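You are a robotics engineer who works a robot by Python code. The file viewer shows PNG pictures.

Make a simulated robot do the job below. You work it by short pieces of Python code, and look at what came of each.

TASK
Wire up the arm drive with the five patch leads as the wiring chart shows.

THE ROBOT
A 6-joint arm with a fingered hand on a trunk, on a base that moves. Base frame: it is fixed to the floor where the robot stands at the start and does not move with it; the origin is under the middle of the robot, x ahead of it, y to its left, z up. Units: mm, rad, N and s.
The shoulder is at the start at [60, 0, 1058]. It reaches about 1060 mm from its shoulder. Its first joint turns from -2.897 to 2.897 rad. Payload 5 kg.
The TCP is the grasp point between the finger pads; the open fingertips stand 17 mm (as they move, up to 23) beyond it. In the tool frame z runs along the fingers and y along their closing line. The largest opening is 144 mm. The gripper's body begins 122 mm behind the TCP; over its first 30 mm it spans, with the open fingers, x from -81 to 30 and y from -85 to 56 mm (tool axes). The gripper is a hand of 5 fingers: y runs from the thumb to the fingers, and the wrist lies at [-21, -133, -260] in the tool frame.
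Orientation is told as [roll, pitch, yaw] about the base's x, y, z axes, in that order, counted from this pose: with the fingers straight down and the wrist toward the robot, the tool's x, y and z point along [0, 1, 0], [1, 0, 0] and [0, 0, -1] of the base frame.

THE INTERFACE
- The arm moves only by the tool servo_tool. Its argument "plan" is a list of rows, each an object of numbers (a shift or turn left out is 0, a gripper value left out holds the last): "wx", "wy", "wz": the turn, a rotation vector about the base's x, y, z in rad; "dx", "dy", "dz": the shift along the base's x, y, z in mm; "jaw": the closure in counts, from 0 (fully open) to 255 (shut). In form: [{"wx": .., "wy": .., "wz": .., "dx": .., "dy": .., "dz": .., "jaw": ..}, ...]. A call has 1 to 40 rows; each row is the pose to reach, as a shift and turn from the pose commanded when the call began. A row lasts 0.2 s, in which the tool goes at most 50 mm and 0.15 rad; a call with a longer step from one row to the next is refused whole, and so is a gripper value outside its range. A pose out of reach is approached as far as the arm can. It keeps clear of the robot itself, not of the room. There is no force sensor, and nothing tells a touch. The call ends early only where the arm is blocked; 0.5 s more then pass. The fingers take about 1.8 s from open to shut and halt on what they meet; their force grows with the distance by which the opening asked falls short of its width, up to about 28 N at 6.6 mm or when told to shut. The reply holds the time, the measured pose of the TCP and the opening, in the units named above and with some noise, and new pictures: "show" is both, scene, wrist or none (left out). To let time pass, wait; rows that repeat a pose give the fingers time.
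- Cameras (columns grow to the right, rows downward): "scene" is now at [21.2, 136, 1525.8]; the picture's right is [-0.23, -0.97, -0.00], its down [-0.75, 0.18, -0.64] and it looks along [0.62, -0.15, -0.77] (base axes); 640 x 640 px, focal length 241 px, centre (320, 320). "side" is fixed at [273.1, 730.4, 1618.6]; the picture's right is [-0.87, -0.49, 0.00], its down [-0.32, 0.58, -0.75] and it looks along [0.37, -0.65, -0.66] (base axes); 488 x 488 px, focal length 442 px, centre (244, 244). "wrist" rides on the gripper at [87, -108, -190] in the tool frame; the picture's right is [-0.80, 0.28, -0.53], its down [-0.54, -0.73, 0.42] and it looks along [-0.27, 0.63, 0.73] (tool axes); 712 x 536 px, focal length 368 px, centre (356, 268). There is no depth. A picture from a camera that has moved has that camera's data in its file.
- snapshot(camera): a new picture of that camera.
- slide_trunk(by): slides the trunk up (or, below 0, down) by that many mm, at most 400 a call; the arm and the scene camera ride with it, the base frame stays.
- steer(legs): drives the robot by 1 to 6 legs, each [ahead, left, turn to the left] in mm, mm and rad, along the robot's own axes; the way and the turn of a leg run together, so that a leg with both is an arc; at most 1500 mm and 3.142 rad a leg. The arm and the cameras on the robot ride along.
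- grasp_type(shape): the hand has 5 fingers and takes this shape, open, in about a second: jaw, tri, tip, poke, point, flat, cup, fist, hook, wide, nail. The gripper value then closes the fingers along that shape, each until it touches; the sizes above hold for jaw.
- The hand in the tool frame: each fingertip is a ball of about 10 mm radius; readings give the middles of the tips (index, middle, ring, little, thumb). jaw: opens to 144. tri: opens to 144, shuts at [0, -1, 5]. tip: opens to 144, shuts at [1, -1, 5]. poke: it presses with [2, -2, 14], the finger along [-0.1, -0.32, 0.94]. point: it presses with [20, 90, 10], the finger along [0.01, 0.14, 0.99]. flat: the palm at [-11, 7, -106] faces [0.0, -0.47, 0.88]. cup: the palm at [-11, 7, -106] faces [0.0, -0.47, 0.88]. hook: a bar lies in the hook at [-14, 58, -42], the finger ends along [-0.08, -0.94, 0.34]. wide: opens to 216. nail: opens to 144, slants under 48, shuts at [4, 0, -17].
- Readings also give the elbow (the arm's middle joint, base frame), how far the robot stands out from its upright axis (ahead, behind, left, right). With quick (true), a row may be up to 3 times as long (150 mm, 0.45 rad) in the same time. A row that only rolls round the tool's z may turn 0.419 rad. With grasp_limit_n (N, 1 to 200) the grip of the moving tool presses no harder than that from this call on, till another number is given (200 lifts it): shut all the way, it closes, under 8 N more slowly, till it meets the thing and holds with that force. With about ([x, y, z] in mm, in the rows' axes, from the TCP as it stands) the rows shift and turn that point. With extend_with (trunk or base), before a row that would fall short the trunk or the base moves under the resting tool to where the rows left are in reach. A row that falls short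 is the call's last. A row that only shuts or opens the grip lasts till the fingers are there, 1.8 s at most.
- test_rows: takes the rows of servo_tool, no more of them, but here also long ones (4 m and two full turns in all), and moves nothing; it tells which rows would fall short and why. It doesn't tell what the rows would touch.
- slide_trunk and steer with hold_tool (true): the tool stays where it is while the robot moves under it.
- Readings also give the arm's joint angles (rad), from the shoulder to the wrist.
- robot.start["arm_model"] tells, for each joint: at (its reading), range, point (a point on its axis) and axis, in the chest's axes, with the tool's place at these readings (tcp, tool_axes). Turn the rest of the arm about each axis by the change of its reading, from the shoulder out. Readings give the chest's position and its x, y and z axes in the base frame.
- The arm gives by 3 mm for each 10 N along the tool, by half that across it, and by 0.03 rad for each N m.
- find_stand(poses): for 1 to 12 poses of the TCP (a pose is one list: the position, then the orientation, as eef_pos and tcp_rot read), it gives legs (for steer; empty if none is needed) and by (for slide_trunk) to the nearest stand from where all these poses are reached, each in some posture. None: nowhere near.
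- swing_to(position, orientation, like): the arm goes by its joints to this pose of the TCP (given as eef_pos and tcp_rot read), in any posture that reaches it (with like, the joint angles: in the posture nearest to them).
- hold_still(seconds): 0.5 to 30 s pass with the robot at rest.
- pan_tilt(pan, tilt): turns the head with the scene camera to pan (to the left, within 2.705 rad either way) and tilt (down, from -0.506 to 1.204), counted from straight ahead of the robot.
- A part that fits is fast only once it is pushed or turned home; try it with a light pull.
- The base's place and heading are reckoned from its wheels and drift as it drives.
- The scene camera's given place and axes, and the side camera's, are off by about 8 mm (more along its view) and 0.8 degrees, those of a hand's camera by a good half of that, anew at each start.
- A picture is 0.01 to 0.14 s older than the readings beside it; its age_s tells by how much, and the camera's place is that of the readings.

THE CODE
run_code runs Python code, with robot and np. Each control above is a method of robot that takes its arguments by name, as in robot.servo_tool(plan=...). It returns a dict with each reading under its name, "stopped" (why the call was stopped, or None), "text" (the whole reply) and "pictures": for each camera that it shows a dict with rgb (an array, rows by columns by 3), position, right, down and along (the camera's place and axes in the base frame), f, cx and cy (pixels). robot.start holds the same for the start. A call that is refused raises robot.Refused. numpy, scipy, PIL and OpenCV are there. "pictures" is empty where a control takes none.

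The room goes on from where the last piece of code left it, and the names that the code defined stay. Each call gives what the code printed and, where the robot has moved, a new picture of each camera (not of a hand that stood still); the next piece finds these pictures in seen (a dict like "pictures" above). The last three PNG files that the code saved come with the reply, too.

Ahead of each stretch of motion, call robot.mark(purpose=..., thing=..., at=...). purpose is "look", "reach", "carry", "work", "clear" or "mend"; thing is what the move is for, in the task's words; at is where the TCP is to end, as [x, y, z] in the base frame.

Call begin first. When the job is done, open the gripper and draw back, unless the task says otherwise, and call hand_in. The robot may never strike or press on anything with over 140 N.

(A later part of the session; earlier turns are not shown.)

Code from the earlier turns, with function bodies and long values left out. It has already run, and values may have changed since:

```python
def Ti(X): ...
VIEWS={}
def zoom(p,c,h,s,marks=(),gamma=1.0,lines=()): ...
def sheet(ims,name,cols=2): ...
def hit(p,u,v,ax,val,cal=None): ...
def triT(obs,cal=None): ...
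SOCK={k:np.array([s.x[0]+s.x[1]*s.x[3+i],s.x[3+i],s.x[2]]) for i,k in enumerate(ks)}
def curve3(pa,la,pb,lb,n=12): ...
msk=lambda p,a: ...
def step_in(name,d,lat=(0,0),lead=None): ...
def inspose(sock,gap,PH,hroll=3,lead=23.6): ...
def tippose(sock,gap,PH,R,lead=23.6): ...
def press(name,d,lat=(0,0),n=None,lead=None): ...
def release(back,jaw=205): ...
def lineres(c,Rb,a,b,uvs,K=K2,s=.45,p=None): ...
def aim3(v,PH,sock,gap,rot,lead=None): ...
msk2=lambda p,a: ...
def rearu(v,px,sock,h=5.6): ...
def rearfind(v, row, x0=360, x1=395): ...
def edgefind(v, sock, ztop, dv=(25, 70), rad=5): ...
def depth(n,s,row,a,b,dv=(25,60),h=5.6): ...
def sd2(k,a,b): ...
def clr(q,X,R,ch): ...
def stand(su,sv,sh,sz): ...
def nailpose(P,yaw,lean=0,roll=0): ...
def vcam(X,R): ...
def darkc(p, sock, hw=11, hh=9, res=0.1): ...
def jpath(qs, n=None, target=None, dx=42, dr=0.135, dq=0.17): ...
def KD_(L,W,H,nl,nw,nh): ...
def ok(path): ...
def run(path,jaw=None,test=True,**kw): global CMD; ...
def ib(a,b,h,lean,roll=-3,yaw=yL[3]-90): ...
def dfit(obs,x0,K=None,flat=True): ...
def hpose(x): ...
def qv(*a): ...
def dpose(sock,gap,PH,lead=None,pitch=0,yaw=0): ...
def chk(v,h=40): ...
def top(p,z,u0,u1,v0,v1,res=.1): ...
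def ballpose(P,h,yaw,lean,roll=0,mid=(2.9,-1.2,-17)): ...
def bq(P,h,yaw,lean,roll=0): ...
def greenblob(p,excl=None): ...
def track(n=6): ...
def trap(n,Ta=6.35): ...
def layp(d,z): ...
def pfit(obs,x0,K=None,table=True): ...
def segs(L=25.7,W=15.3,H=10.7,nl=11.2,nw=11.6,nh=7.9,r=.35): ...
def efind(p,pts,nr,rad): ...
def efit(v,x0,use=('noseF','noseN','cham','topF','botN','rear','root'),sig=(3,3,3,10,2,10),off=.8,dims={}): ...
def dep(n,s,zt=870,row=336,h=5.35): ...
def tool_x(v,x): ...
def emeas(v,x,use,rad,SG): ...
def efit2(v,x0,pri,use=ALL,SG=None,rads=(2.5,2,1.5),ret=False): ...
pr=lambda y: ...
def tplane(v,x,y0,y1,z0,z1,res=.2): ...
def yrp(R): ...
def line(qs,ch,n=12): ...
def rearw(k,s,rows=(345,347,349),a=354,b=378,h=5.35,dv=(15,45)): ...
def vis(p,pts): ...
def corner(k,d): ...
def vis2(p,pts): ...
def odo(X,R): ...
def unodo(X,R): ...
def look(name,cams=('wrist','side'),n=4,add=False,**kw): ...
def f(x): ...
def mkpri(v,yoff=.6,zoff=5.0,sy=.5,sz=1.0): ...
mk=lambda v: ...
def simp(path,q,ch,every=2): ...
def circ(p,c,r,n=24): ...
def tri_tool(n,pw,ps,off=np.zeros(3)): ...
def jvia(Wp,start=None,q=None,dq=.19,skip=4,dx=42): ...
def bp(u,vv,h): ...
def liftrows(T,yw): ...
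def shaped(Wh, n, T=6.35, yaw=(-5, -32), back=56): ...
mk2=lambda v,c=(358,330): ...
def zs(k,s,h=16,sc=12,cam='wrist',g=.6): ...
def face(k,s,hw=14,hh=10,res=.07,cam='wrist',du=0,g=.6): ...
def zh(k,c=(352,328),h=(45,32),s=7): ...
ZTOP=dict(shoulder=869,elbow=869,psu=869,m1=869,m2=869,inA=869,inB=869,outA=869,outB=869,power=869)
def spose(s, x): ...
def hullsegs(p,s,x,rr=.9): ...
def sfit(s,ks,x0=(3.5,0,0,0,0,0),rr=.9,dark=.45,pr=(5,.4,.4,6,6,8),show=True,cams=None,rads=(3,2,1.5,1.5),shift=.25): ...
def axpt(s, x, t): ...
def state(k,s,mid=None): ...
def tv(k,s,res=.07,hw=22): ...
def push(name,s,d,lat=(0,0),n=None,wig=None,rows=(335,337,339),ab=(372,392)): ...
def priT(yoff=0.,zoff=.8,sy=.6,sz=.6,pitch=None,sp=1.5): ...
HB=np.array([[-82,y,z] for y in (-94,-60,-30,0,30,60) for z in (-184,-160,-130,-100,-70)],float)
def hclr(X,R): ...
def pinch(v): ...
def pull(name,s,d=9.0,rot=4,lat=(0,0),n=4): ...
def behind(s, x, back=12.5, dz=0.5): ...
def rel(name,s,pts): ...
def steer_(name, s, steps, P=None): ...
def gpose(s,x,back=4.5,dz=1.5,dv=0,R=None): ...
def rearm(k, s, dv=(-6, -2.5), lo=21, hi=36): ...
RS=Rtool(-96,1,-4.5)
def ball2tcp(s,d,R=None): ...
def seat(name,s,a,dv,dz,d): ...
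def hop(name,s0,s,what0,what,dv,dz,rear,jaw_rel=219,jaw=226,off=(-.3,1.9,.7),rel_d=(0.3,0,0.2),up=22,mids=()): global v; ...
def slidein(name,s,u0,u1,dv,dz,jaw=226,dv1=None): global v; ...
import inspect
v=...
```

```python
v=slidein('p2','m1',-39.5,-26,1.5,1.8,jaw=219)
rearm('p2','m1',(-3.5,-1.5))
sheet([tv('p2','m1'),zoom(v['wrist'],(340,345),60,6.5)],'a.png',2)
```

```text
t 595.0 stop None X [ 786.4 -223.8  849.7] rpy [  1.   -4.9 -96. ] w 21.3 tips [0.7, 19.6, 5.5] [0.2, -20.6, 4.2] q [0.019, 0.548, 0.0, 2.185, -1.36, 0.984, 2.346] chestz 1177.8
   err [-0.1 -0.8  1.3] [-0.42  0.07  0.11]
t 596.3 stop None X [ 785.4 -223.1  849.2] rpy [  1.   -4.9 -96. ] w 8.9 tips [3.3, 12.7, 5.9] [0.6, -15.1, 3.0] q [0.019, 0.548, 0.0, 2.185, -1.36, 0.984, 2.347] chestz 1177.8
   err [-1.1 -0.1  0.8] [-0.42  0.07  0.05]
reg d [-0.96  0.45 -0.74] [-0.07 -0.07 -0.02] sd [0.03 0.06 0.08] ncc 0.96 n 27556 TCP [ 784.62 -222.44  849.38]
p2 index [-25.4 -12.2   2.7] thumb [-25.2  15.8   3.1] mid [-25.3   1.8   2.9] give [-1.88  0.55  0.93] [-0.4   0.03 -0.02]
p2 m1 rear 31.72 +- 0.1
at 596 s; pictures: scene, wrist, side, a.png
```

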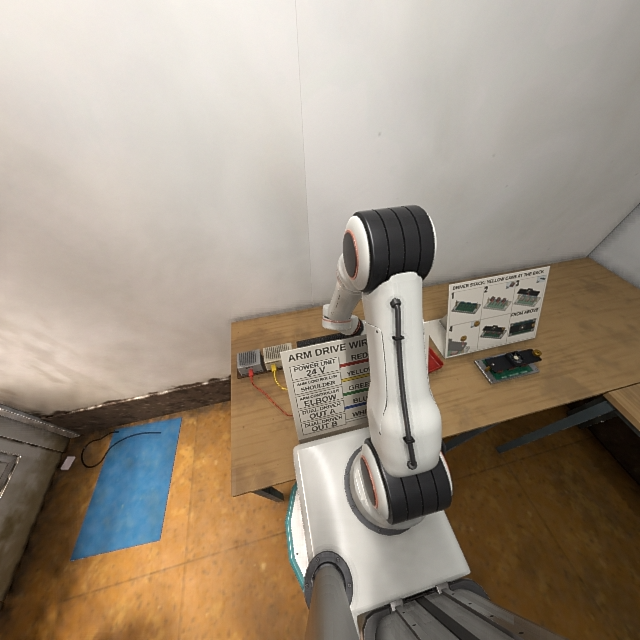

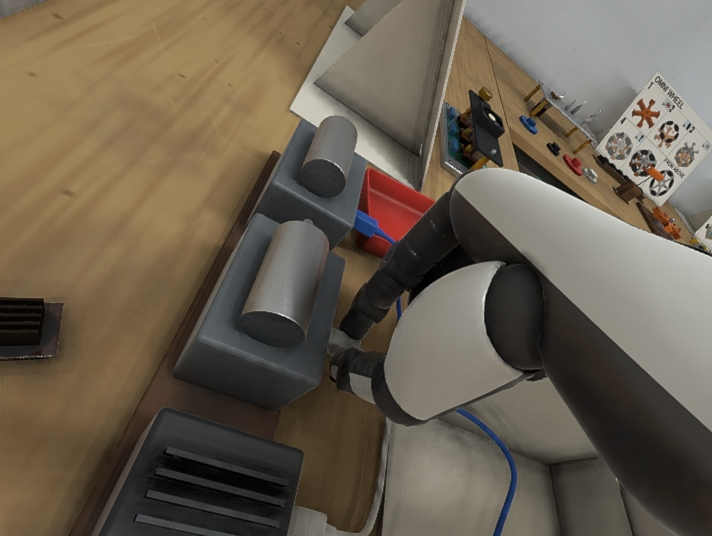

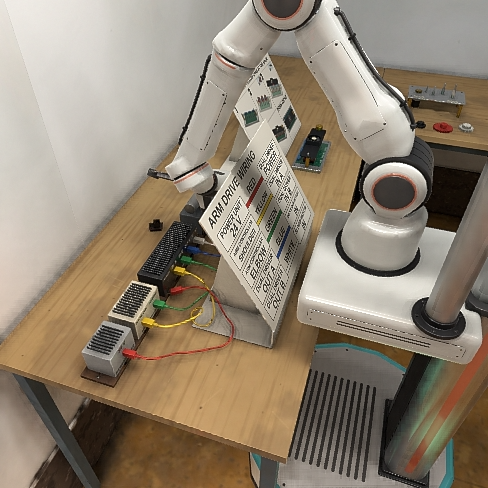

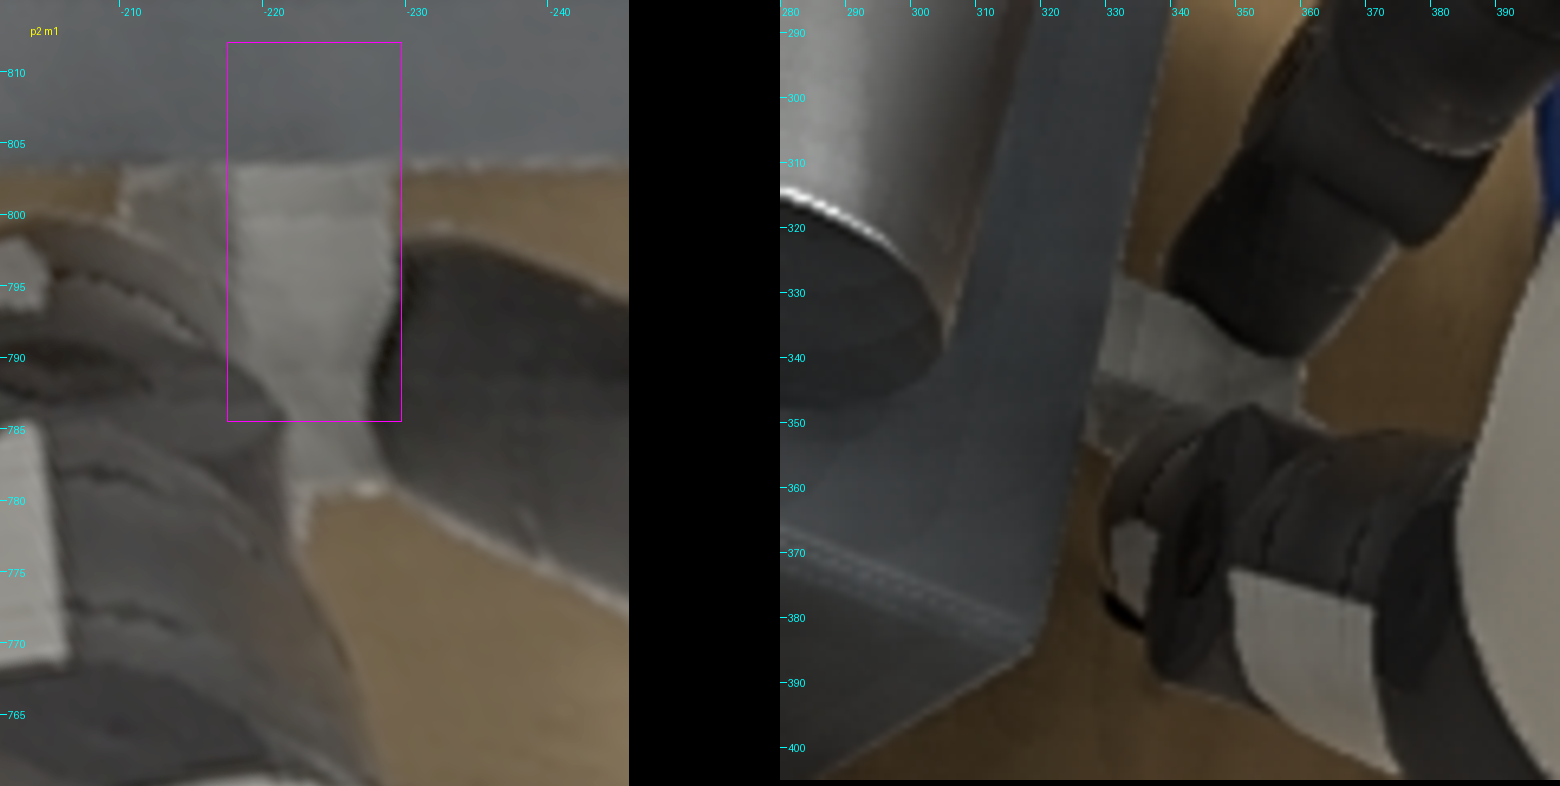

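```python
robot.mark(purpose='work',thing='white lead plug in ELBOW MOTOR',at=list(map(float,Ti(ball2tcp('m1',(-21,0,2))))))
v=seat('p3','m1',-4,-2.2,-0.3,10.3)
rearm('p3','m1',(-5,-2.5))
sheet([tv('p2','m1'),tv('p3','m1')],'a.png',2)
```

```text
t 598.6 stop None X [ 792.  -223.8  849.3] rpy [   0.8   -4.8 -100.2] w 7.8 tips [3.1, 12.3, 6.0] [-2.6, -14.4, 3.3] q [0.017, 0.578, 0.0, 2.126, -1.295, 1.035, 2.313] chestz 1177.0
   err [-4.9 -0.9  1.2] [-0.22  0.24 -0.15]
reg d [-0.68  1.05 -0.25] [-0.13 -0.11  0.04] sd [0.03 0.06 0.08] ncc 0.94 n 27221 TCP [ 791.16 -222.47  849.14]
p3 index [-20.  -11.9   2.3] thumb [-20.9  15.5   2.6] mid [-20.4   1.8   2.4] give [-5.8   0.44  0.99] [-0.34  0.17 -0.13]
p3 m1 rear 27.08 +- 0.05
at 599 s; pictures: scene, wrist, side, a.png
```

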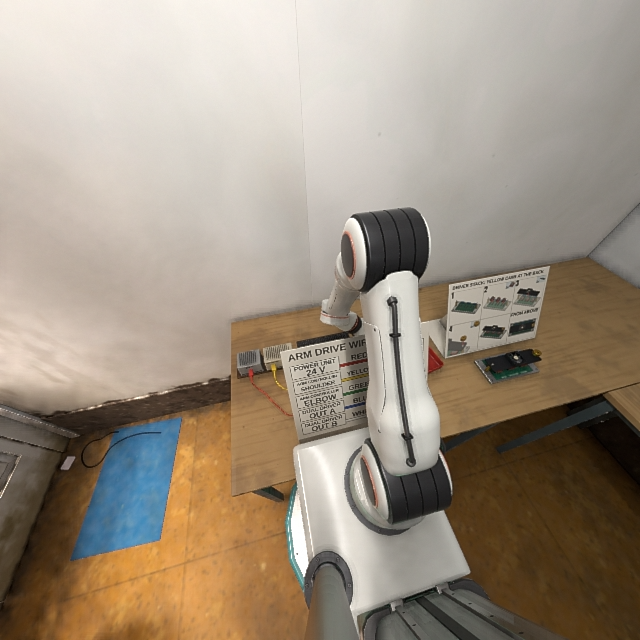

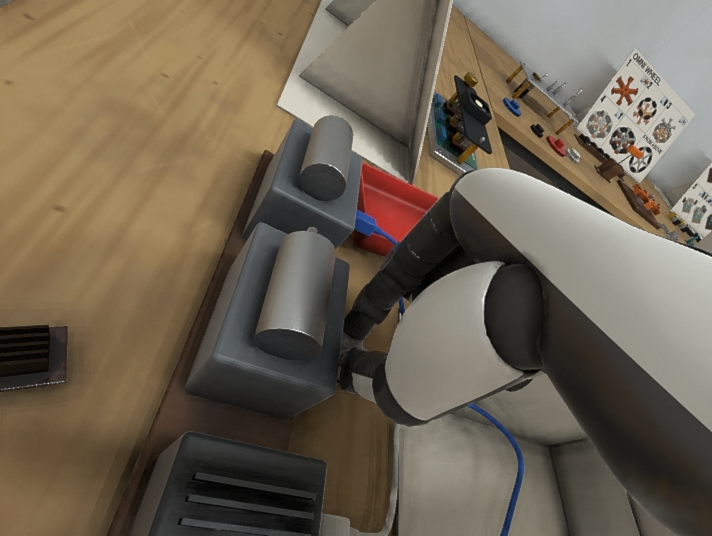

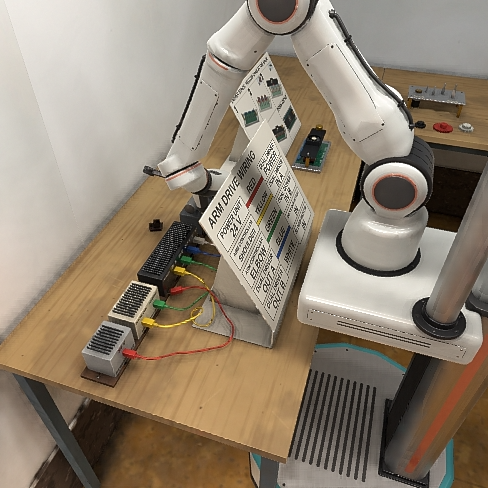

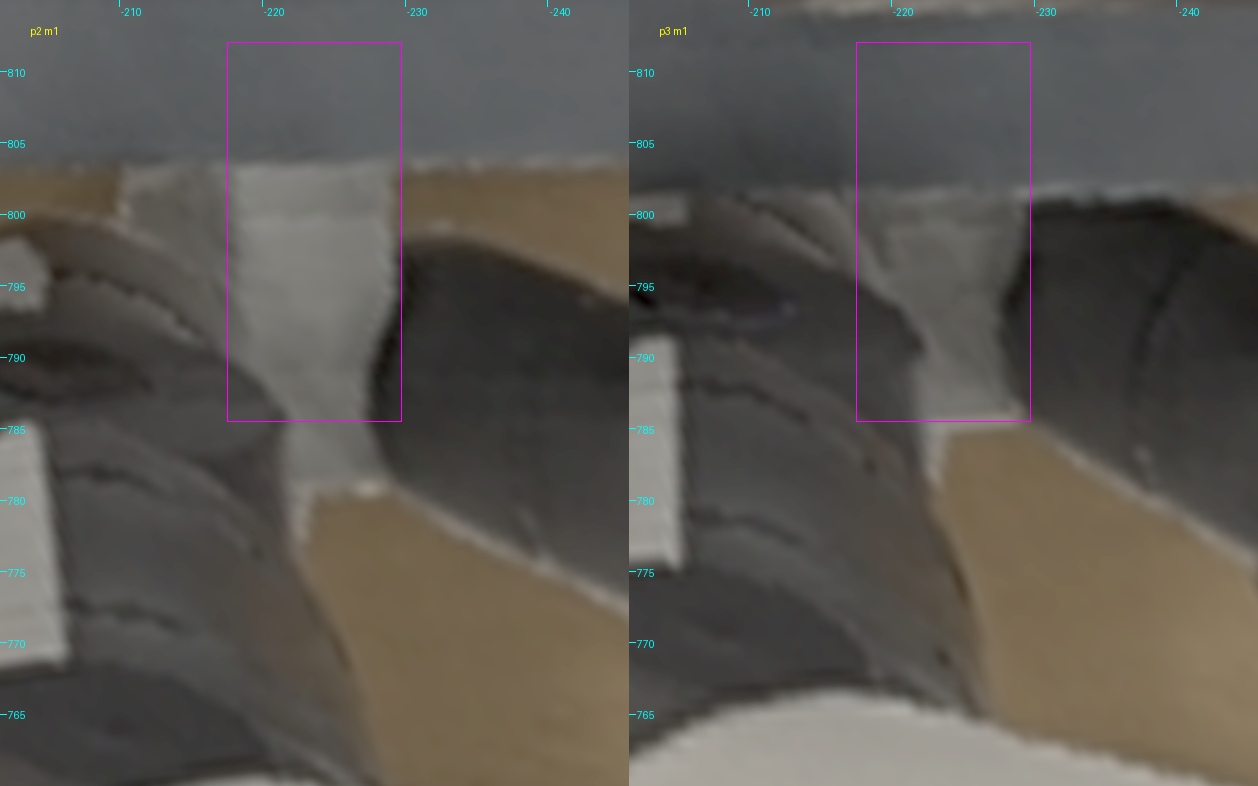

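```python
v=rel('p4','m1',[(.8,-.5,-.5),(1.7,-1.1,-.2),(1.7,-.5,-1.2),(1.7,-.6,-.4)])
rearm('p4','m1',(-5,-2.5));rearm('p4','outB',(-5.5,-4.2));rearm('p3','outB',(-5.5,-4.2))
sheet([tv('p3','m1'),tv('p4','m1')],'a.png',2)
```

```text
t 599.7 stop None X [ 792.3 -224.1  849.4] rpy [   0.6   -4.7 -100.3] w 7.9 tips [3.1, 12.3, 6.0] [-2.6, -14.4, 3.3] q [0.019, 0.578, 0.0, 2.124, -1.293, 1.037, 2.307] chestz 1177.0
   err [-6.4 -0.6  1.7] [-0.12  0.46 -0.28]
reg d [-1.01  1.41 -0.4 ] [-0.16 -0.14  0.06] sd [0.03 0.06 0.08] ncc 0.94 n 27236 TCP [ 791.42 -222.66  849.36]
p4 index [-19.7 -12.1   2.5] thumb [-20.6  15.3   2.8] mid [-20.2   1.6   2.6] give [-7.24  0.83  1.61] [-0.34  0.28 -0.14]
p4 m1 rear 27.06 +- 0.09
p4 outB rear 26.95 +- 0.12
p3 outB rear 26.96 +- 0.21
at 600 s; pictures: scene, wrist, side, a.png
```

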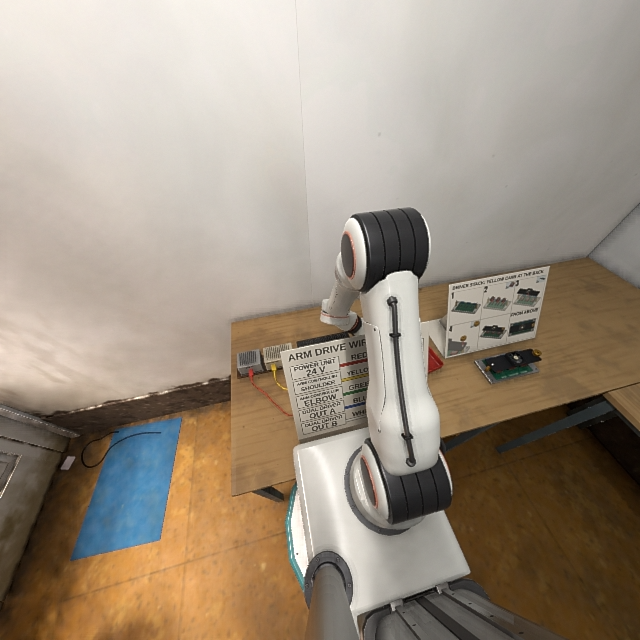

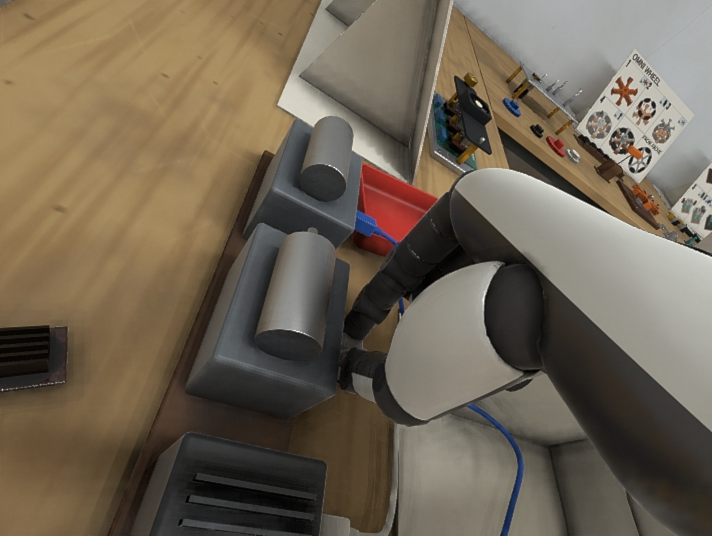

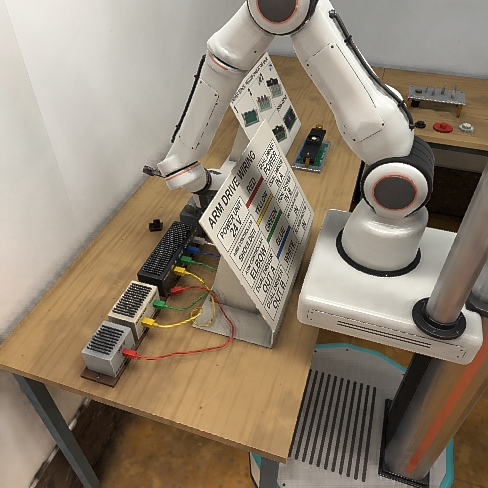

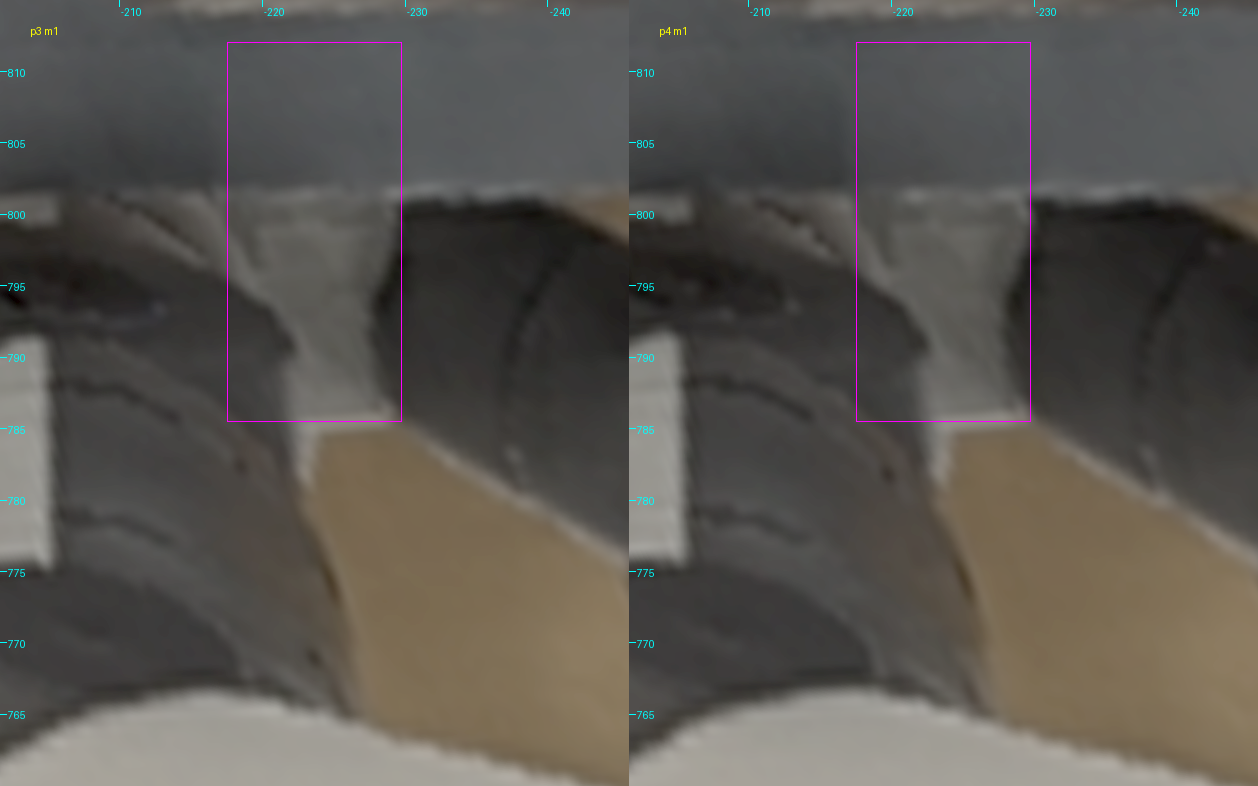

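```python
v=pull('p5','m1',8.8,2.5,(-0.8,0.8))
rearm('p5','m1',(-4,-2))
x,ims=sfit('m2',['p1','p2','p5'],x0=(4,0,0,-3,0,30),pr=(5,.4,.4,6,6,25))
sheet([tv('p5','m1',res=.14)]+ims,'a.png',4)
```

```text
t 600.7 stop None X [ 789.  -225.3  849.7] rpy [  0.7  -4.8 -97.7] w 7.9 tips [3.1, 12.1, 6.1] [0.7, -14.9, 3.3] q [0.023, 0.56, 0.0, 2.157, -1.33, 1.0, 2.325] chestz 1176.3
   err [-0.9 -0.9  1.2] [-0.22  0.29 -0.19]
reg d [-0.72  2.22 -0.19] [-0.04 -0.09 -0.16] sd [0.03 0.06 0.09] ncc 0.95 n 27793 TCP [ 789.41 -223.14  849.28]
p5 index [-21.1 -12.4   2.2] thumb [-19.9  14.8   2.8] mid [-20.5   1.2   2.5] give [-0.47  1.24  0.73] [-0.15  0.14 -0.25]
p5 m1 rear 27.29 +- 0.07
m2 gap,dv,dz,yaw,pitch,roll [  4.   -0.6   1.  -13.3  -6.2  -6.9] sd [ 5.   0.3  0.3  3.5  3.1 24.1] rear [-29.6   6.2   4.3] n 73 rms 0.63
at 601 s; pictures: scene, wrist, side, a.png
```

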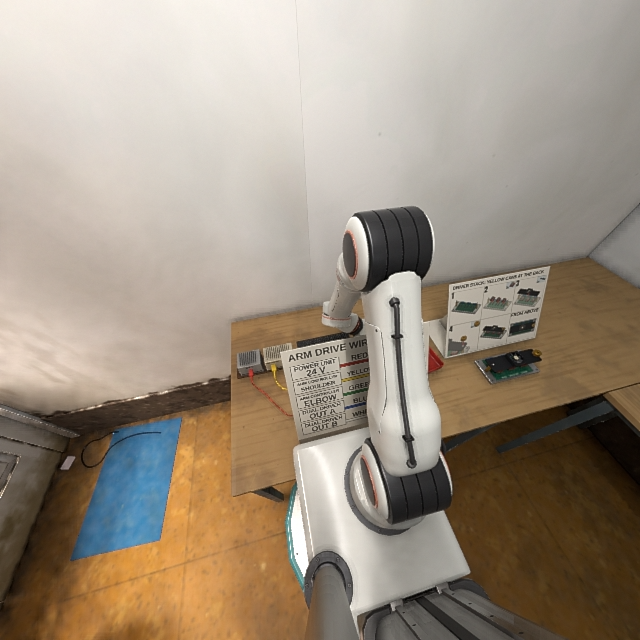

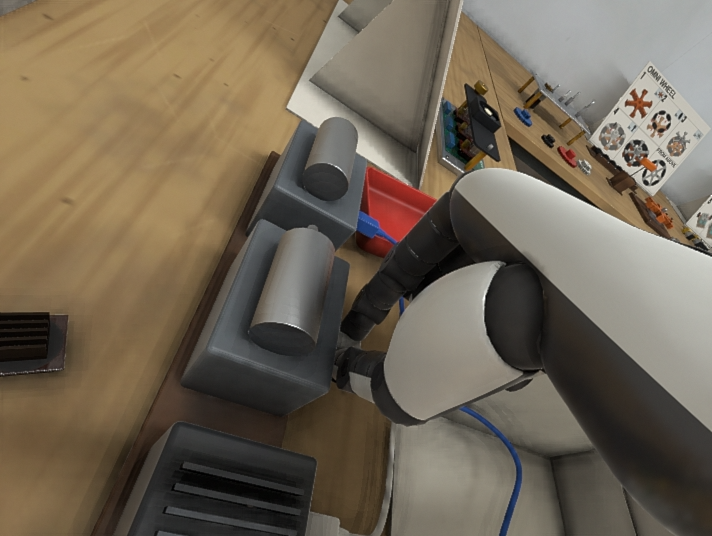

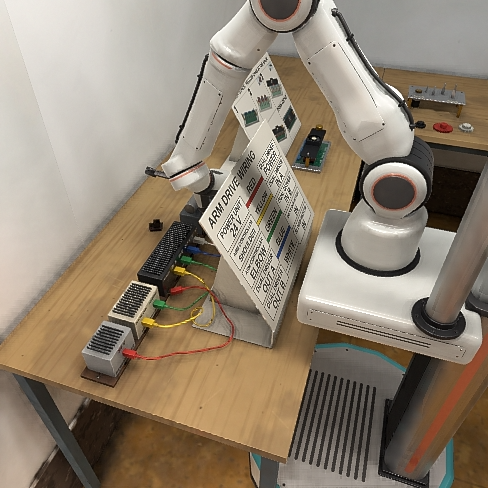

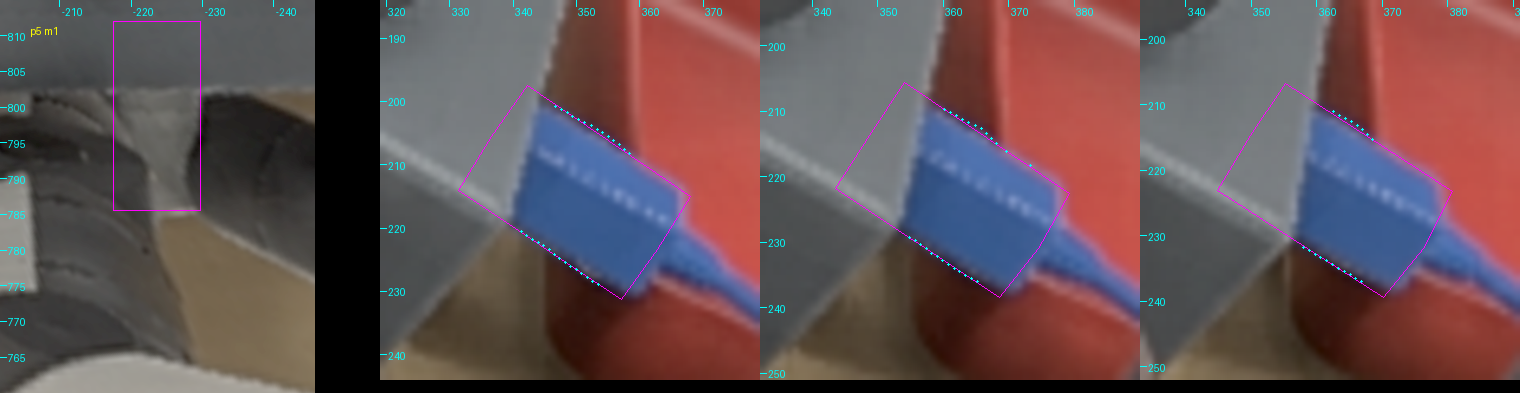

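```python
ft=np.array(v['r']['fingertips']);print(ft)
X=ball2tcp('m2',(-40,1,2));print([(X+RS@f).round(0) for f in ft])
print(HB.shape)
sheet([zoom(VIEWS[k]['wrist'],c,(90,110),3.5) for k,c in (('n14',(410,190)),('o1',(410,200)),('p1',(400,260)))],'a.png',3)
```

```text
[[   3.1   12.1    6.1]
 [ -12.3   -3.7  -83.2]
 [ -34.7   -6.6  -93.4]
 [ -52.    -8.3 -100.4]
 [   0.7  -14.9    3.3]]
[array([ 774., -356.,  844.]), array([ 760., -331.,  931.]), array([ 738., -325.,  941.]), array([ 721., -321.,  947.]), array([ 775., -328.,  844.])]
(30, 3)
at 601 s; pictures: a.png
```

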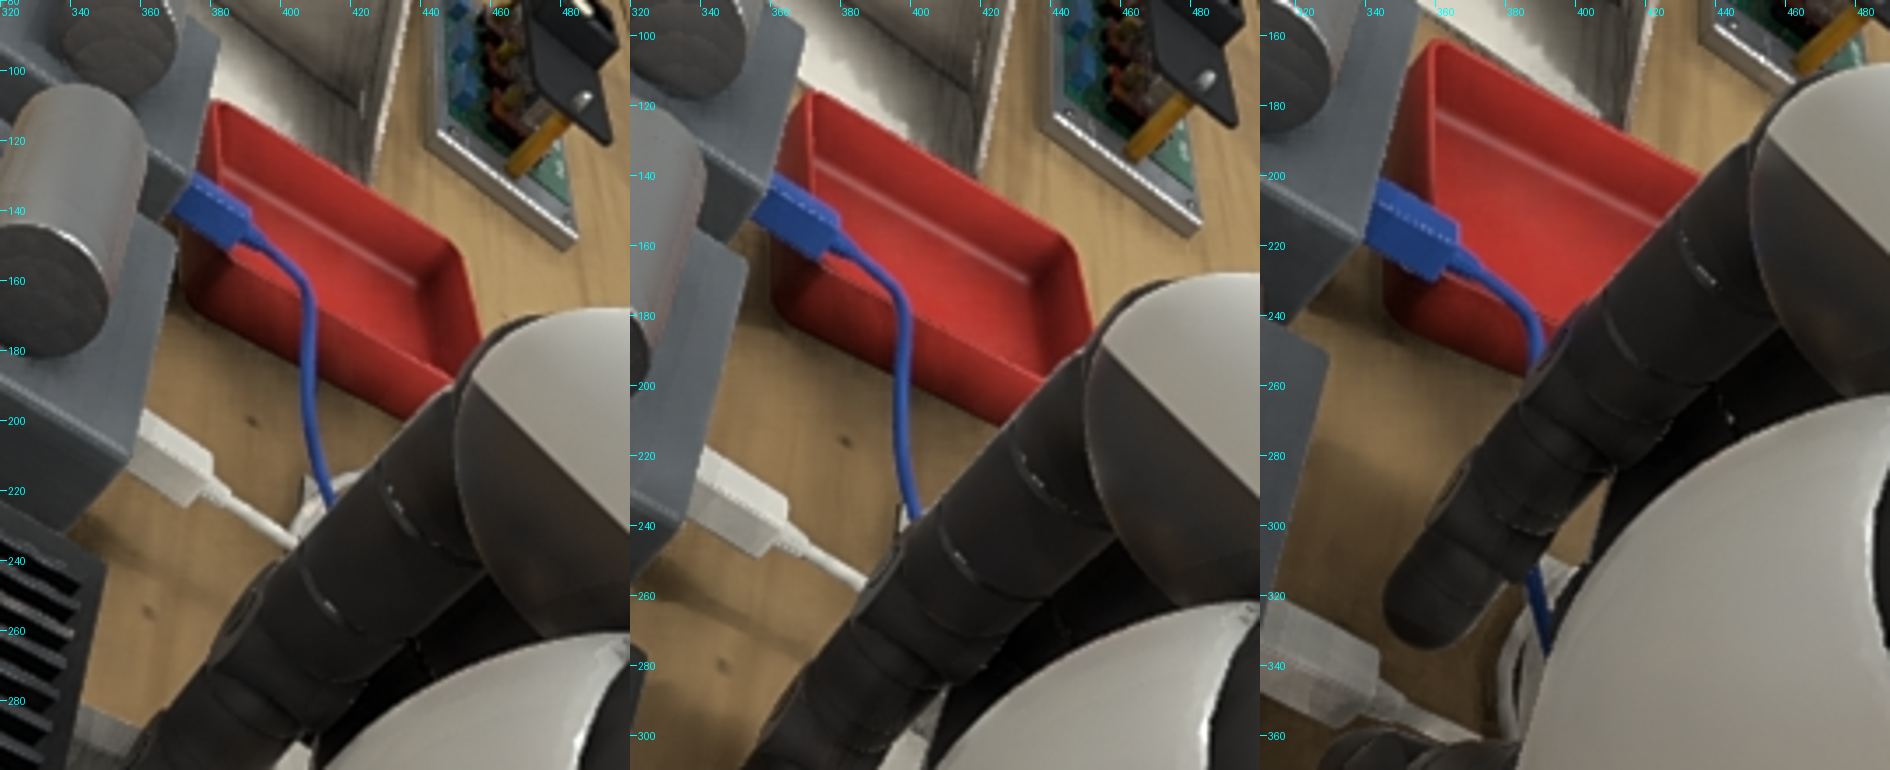

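```python
A,B,C=[VIEWS[k]['wrist'] for k in ('n14','o1','p1')]
P=triT([(A,382,108.5),(B,371.5,115.5),(C,360,161)]);print('far corner',P.round(0))
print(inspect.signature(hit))
for q in ((385,152),(410,167),(445,187)): print(hit(A,*q,P[2]).round(0))
print(curve3(C,[(368,226),(380,232),(387,241),(390,252)],A,[(392,146),(402,154),(407,163),(408,180),(408,200),(414,222)],n=5).round(0))
print(curve3(C,[(387,313),(392,335)],A,[(402,154),(407,163),(408,180),(408,200),(414,222),(420,240)],n=3).round(0))
```

```text
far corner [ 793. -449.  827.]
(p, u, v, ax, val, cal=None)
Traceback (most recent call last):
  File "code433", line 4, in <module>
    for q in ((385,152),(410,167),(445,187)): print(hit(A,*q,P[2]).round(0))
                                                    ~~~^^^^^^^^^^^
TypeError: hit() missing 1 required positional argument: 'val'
at 601 s; pictures: none, as the robot has not moved
```

```python
for q in ((385,152),(410,167),(445,187)): print(hit(A,*q,2,P[2]).round(0))
print(curve3(C,[(368,226),(380,232),(387,241),(390,252)],A,[(392,146),(402,154),(407,163),(408,180),(408,200),(414,222)],n=5).round(0))
print(curve3(C,[(387,313),(392,335)],A,[(402,154),(407,163),(408,180),(408,200),(414,222),(420,240)],n=3).round(0))
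```

```text
[ 777. -357.  827.]
[ 739. -361.  827.]
[ 683. -370.  827.]
[[ 780. -333.  850.    0.]
 [ 771. -337.  847.    0.]
 [ 761. -339.  844.    0.]
 [ 753. -339.  840.    0.]
 [ 737. -354.  820.    0.]]
[[ 748. -264.  845.    0.]
 [ 744. -256.  843.    0.]
 [ 740. -249.  842.    0.]]
at 601 s; pictures: none, as the robot has not moved
```

```python
v=hop('q1','m1','m2','white lead plug in ELBOW MOTOR','blue lead plug in SHOULDER MOTOR',2.0,3.2,32,jaw_rel=221,jaw=217,off=(-1.0,1.0,.5),rel_d=(.2,1.2,.3),up=26)
rearm('q1','m1',(-5.5,-4.2));rearm('q1','m2',(-4,-2))
sheet([tv('q1','m1'),tv('q1','m2')],'a.png',2)
```

```text
clear [68 86 36] 18
t 601.7 stop None X [ 789.9 -223.5  849.6] rpy [  0.7  -4.8 -97.8] w 17.6 tips [2.7, 17.7, 5.5] [0.8, -19.9, 3.8] q [0.019, 0.56, 0.0, 2.157, -1.328, 1.004, 2.328] chestz 1176.3
   err [-0.2 -0.3  0.8] [-0.22  0.29 -0.25]
test: every row is in reach
t 605.8 stop None X [ 776.3 -343.6  849.4] rpy [  1.   -4.6 -96.3] w 18.6 tips [0.1, 20.9, 6.0] [-0.3, -21.8, 4.8] q [0.304, 0.56, 0.0, 2.155, -1.522, 0.864, 2.299] chestz 1176.5
   err [ 0.5 -0.8  0.1] [-0.14  0.04 -0.18]
reg d [-1.11  1.45  0.26] [-0.12 -0.04  0.07] sd [0.03 0.06 0.03] ncc 0.92 n 27535 TCP [ 775.3  -341.95  850.12]
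q1 index [-40.  -19.6   3.9] thumb [-35.8  22.9   1.5] mid [-37.9   1.6   2.7] give [-0.48  0.84  0.83] [-0.26  0.08 -0.15]
q1 m1 rear nan +- nan
q1 m2 rear 31.43 +- 0.06
at 606 s; pictures: scene, wrist, side, a.png
```

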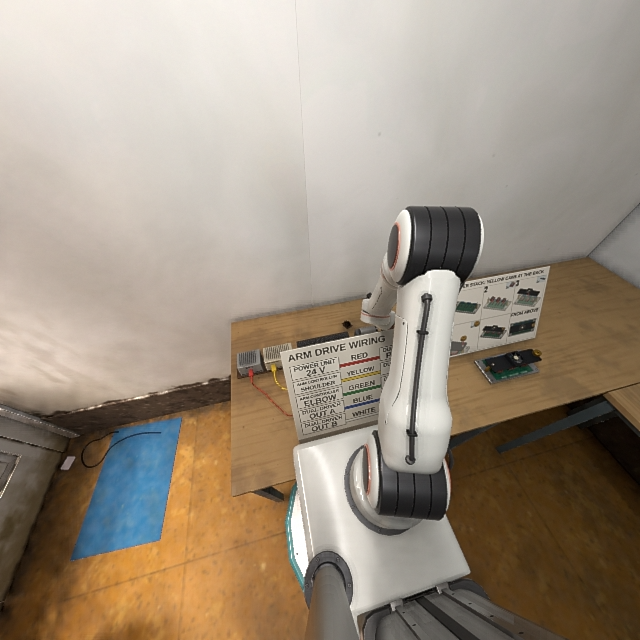

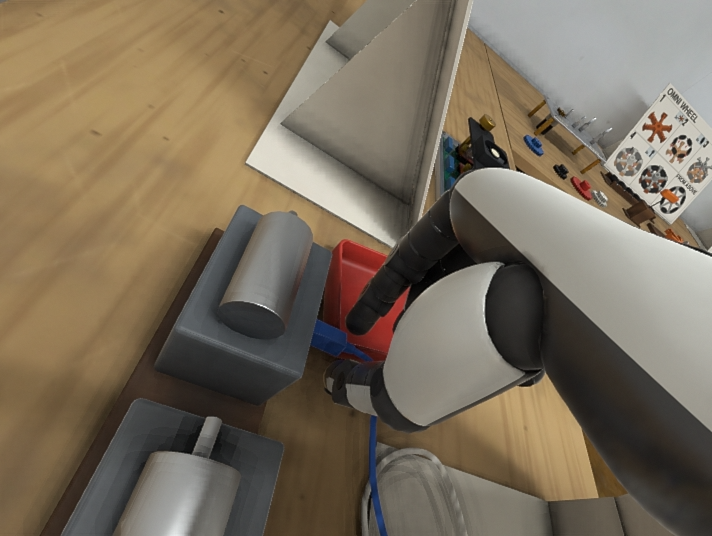

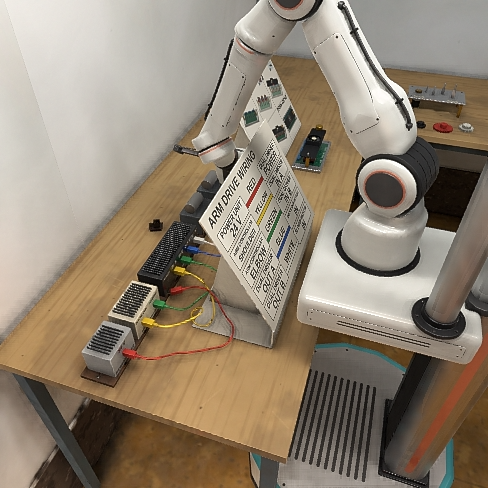

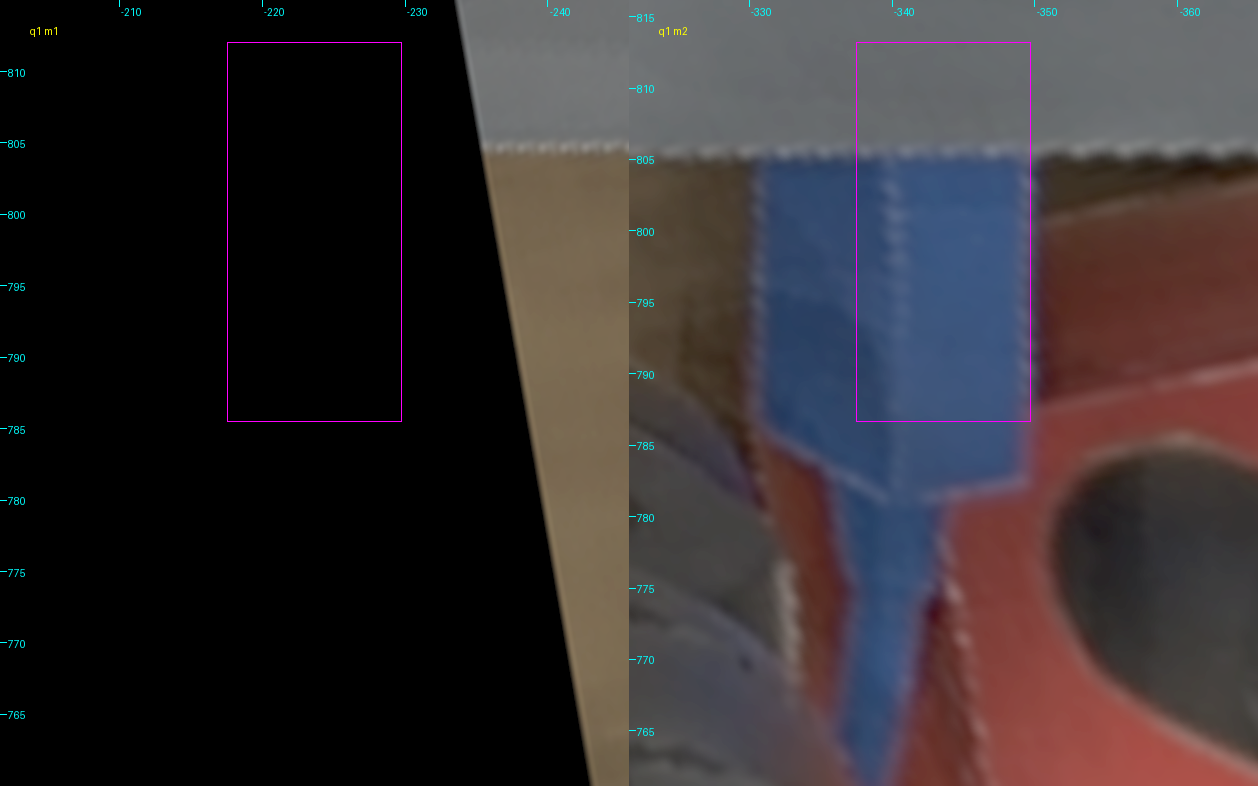

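```python
v=slidein('q2','m2',-38,-26,1.0,2.3,jaw=217)
rearm('q2','m2',(-4.5,-2.5))
sheet([tv('q2','m2'),zoom(v['wrist'],(340,345),60,6.5)],'a.png',2)
```

```text
t 607.6 stop None X [ 787.5 -343.1  848.5] rpy [  0.9  -4.6 -96.3] w 18.6 tips [0.1, 20.9, 6.0] [-0.3, -21.8, 4.8] q [0.297, 0.581, 0.0, 2.121, -1.504, 0.873, 2.278] chestz 1176.5
   err [0.7 0.5 0.4] [-0.13  0.1  -0.18]
t 608.9 stop None X [ 787.3 -343.4  848.1] rpy [  0.7  -4.6 -96.3] w 6.5 tips [1.1, 13.2, 5.0] [-0.1, -15.1, 3.2] q [0.297, 0.581, 0.0, 2.121, -1.504, 0.871, 2.276] chestz 1176.5
   err [0.6 0.1 0. ] [-0.11  0.27 -0.26]
reg d [-0.93  1.65  0.11] [-0.15 -0.1   0.04] sd [0.03 0.06 0.03] ncc 0.92 n 30186 TCP [ 786.42 -341.93  848.08]
q2 index [-27.  -12.    2.2] thumb [-25.2  16.4   1.6] mid [-26.1   2.2   1.9] give [-0.34  1.59  0.03] [-0.24  0.14 -0.13]
q2 m2 rear 31.64 +- 0.28
at 609 s; pictures: scene, wrist, side, a.png
```

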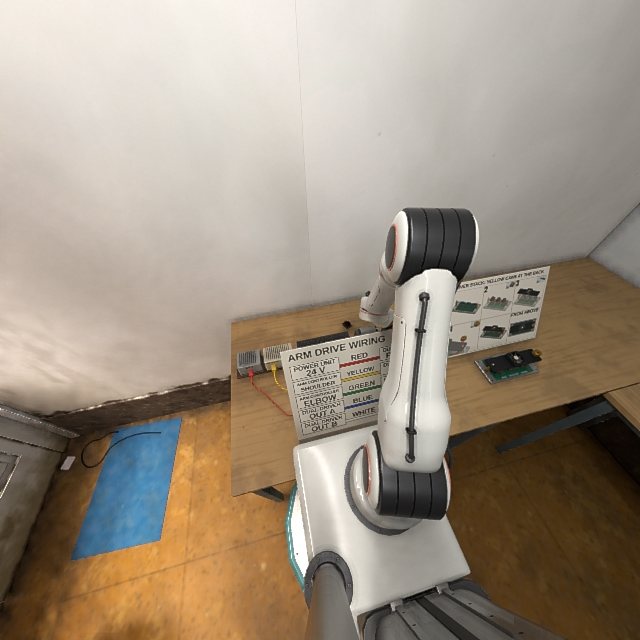

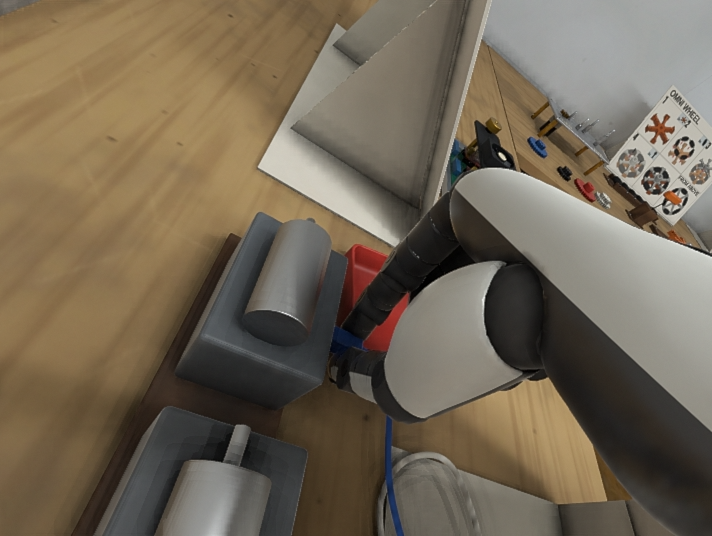

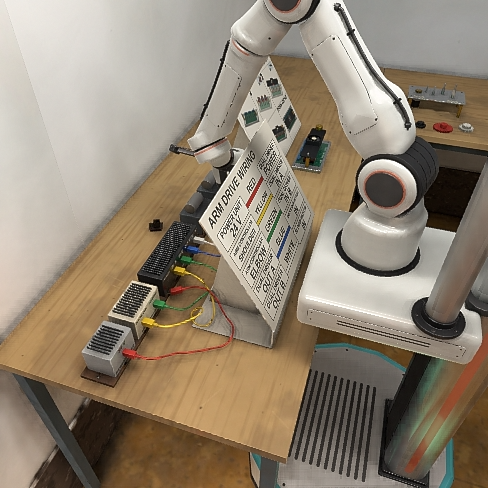

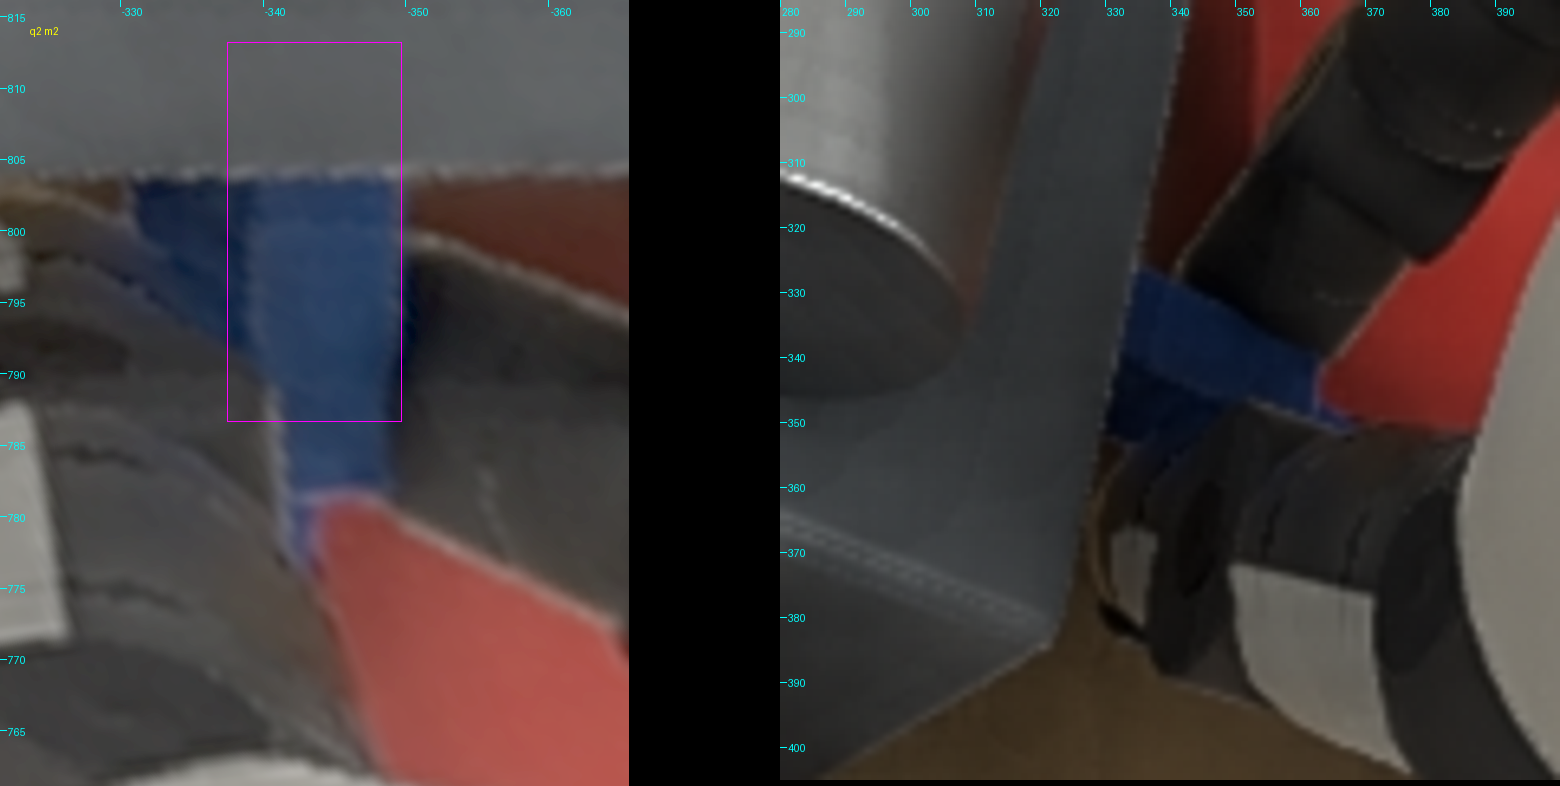

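```python
robot.mark(purpose='work',thing='blue lead plug in SHOULDER MOTOR',at=list(map(float,Ti(ball2tcp('m2',(-21,0,2))))))
v=seat('q3','m2',-4,-1.8,0.2,11.2)
rearm('q3','m2',(-5,-2.5))
sheet([tv('q2','m2'),tv('q3','m2')],'a.png',2)
```

```text
t 611.3 stop None X [ 791.7 -343.   848.7] rpy [   0.8   -4.6 -100.4] w 6.4 tips [0.5, 13.4, 6.4] [-1.7, -14.6, 4.2] q [0.284, 0.611, 0.0, 2.066, -1.428, 0.927, 2.243] chestz 1176.4
   err [-6.4  0.1  0.4] [-0.05  0.21 -0.38]
reg d [-0.41  1.4  -0.02] [-0.12 -0.07  0.02] sd [0.03 0.06 0.05] ncc 0.92 n 27886 TCP [ 791.61 -342.23  847.18]
q3 index [-23.5 -12.4  -0.1] thumb [-20.6  15.6  -0.2] mid [-22.    1.6  -0.2] give [-6.54  0.85 -1.08] [-0.21  0.23 -0.41]
q3 m2 rear 27.67 +- 0.33
at 611 s; pictures: scene, wrist, side, a.png
```

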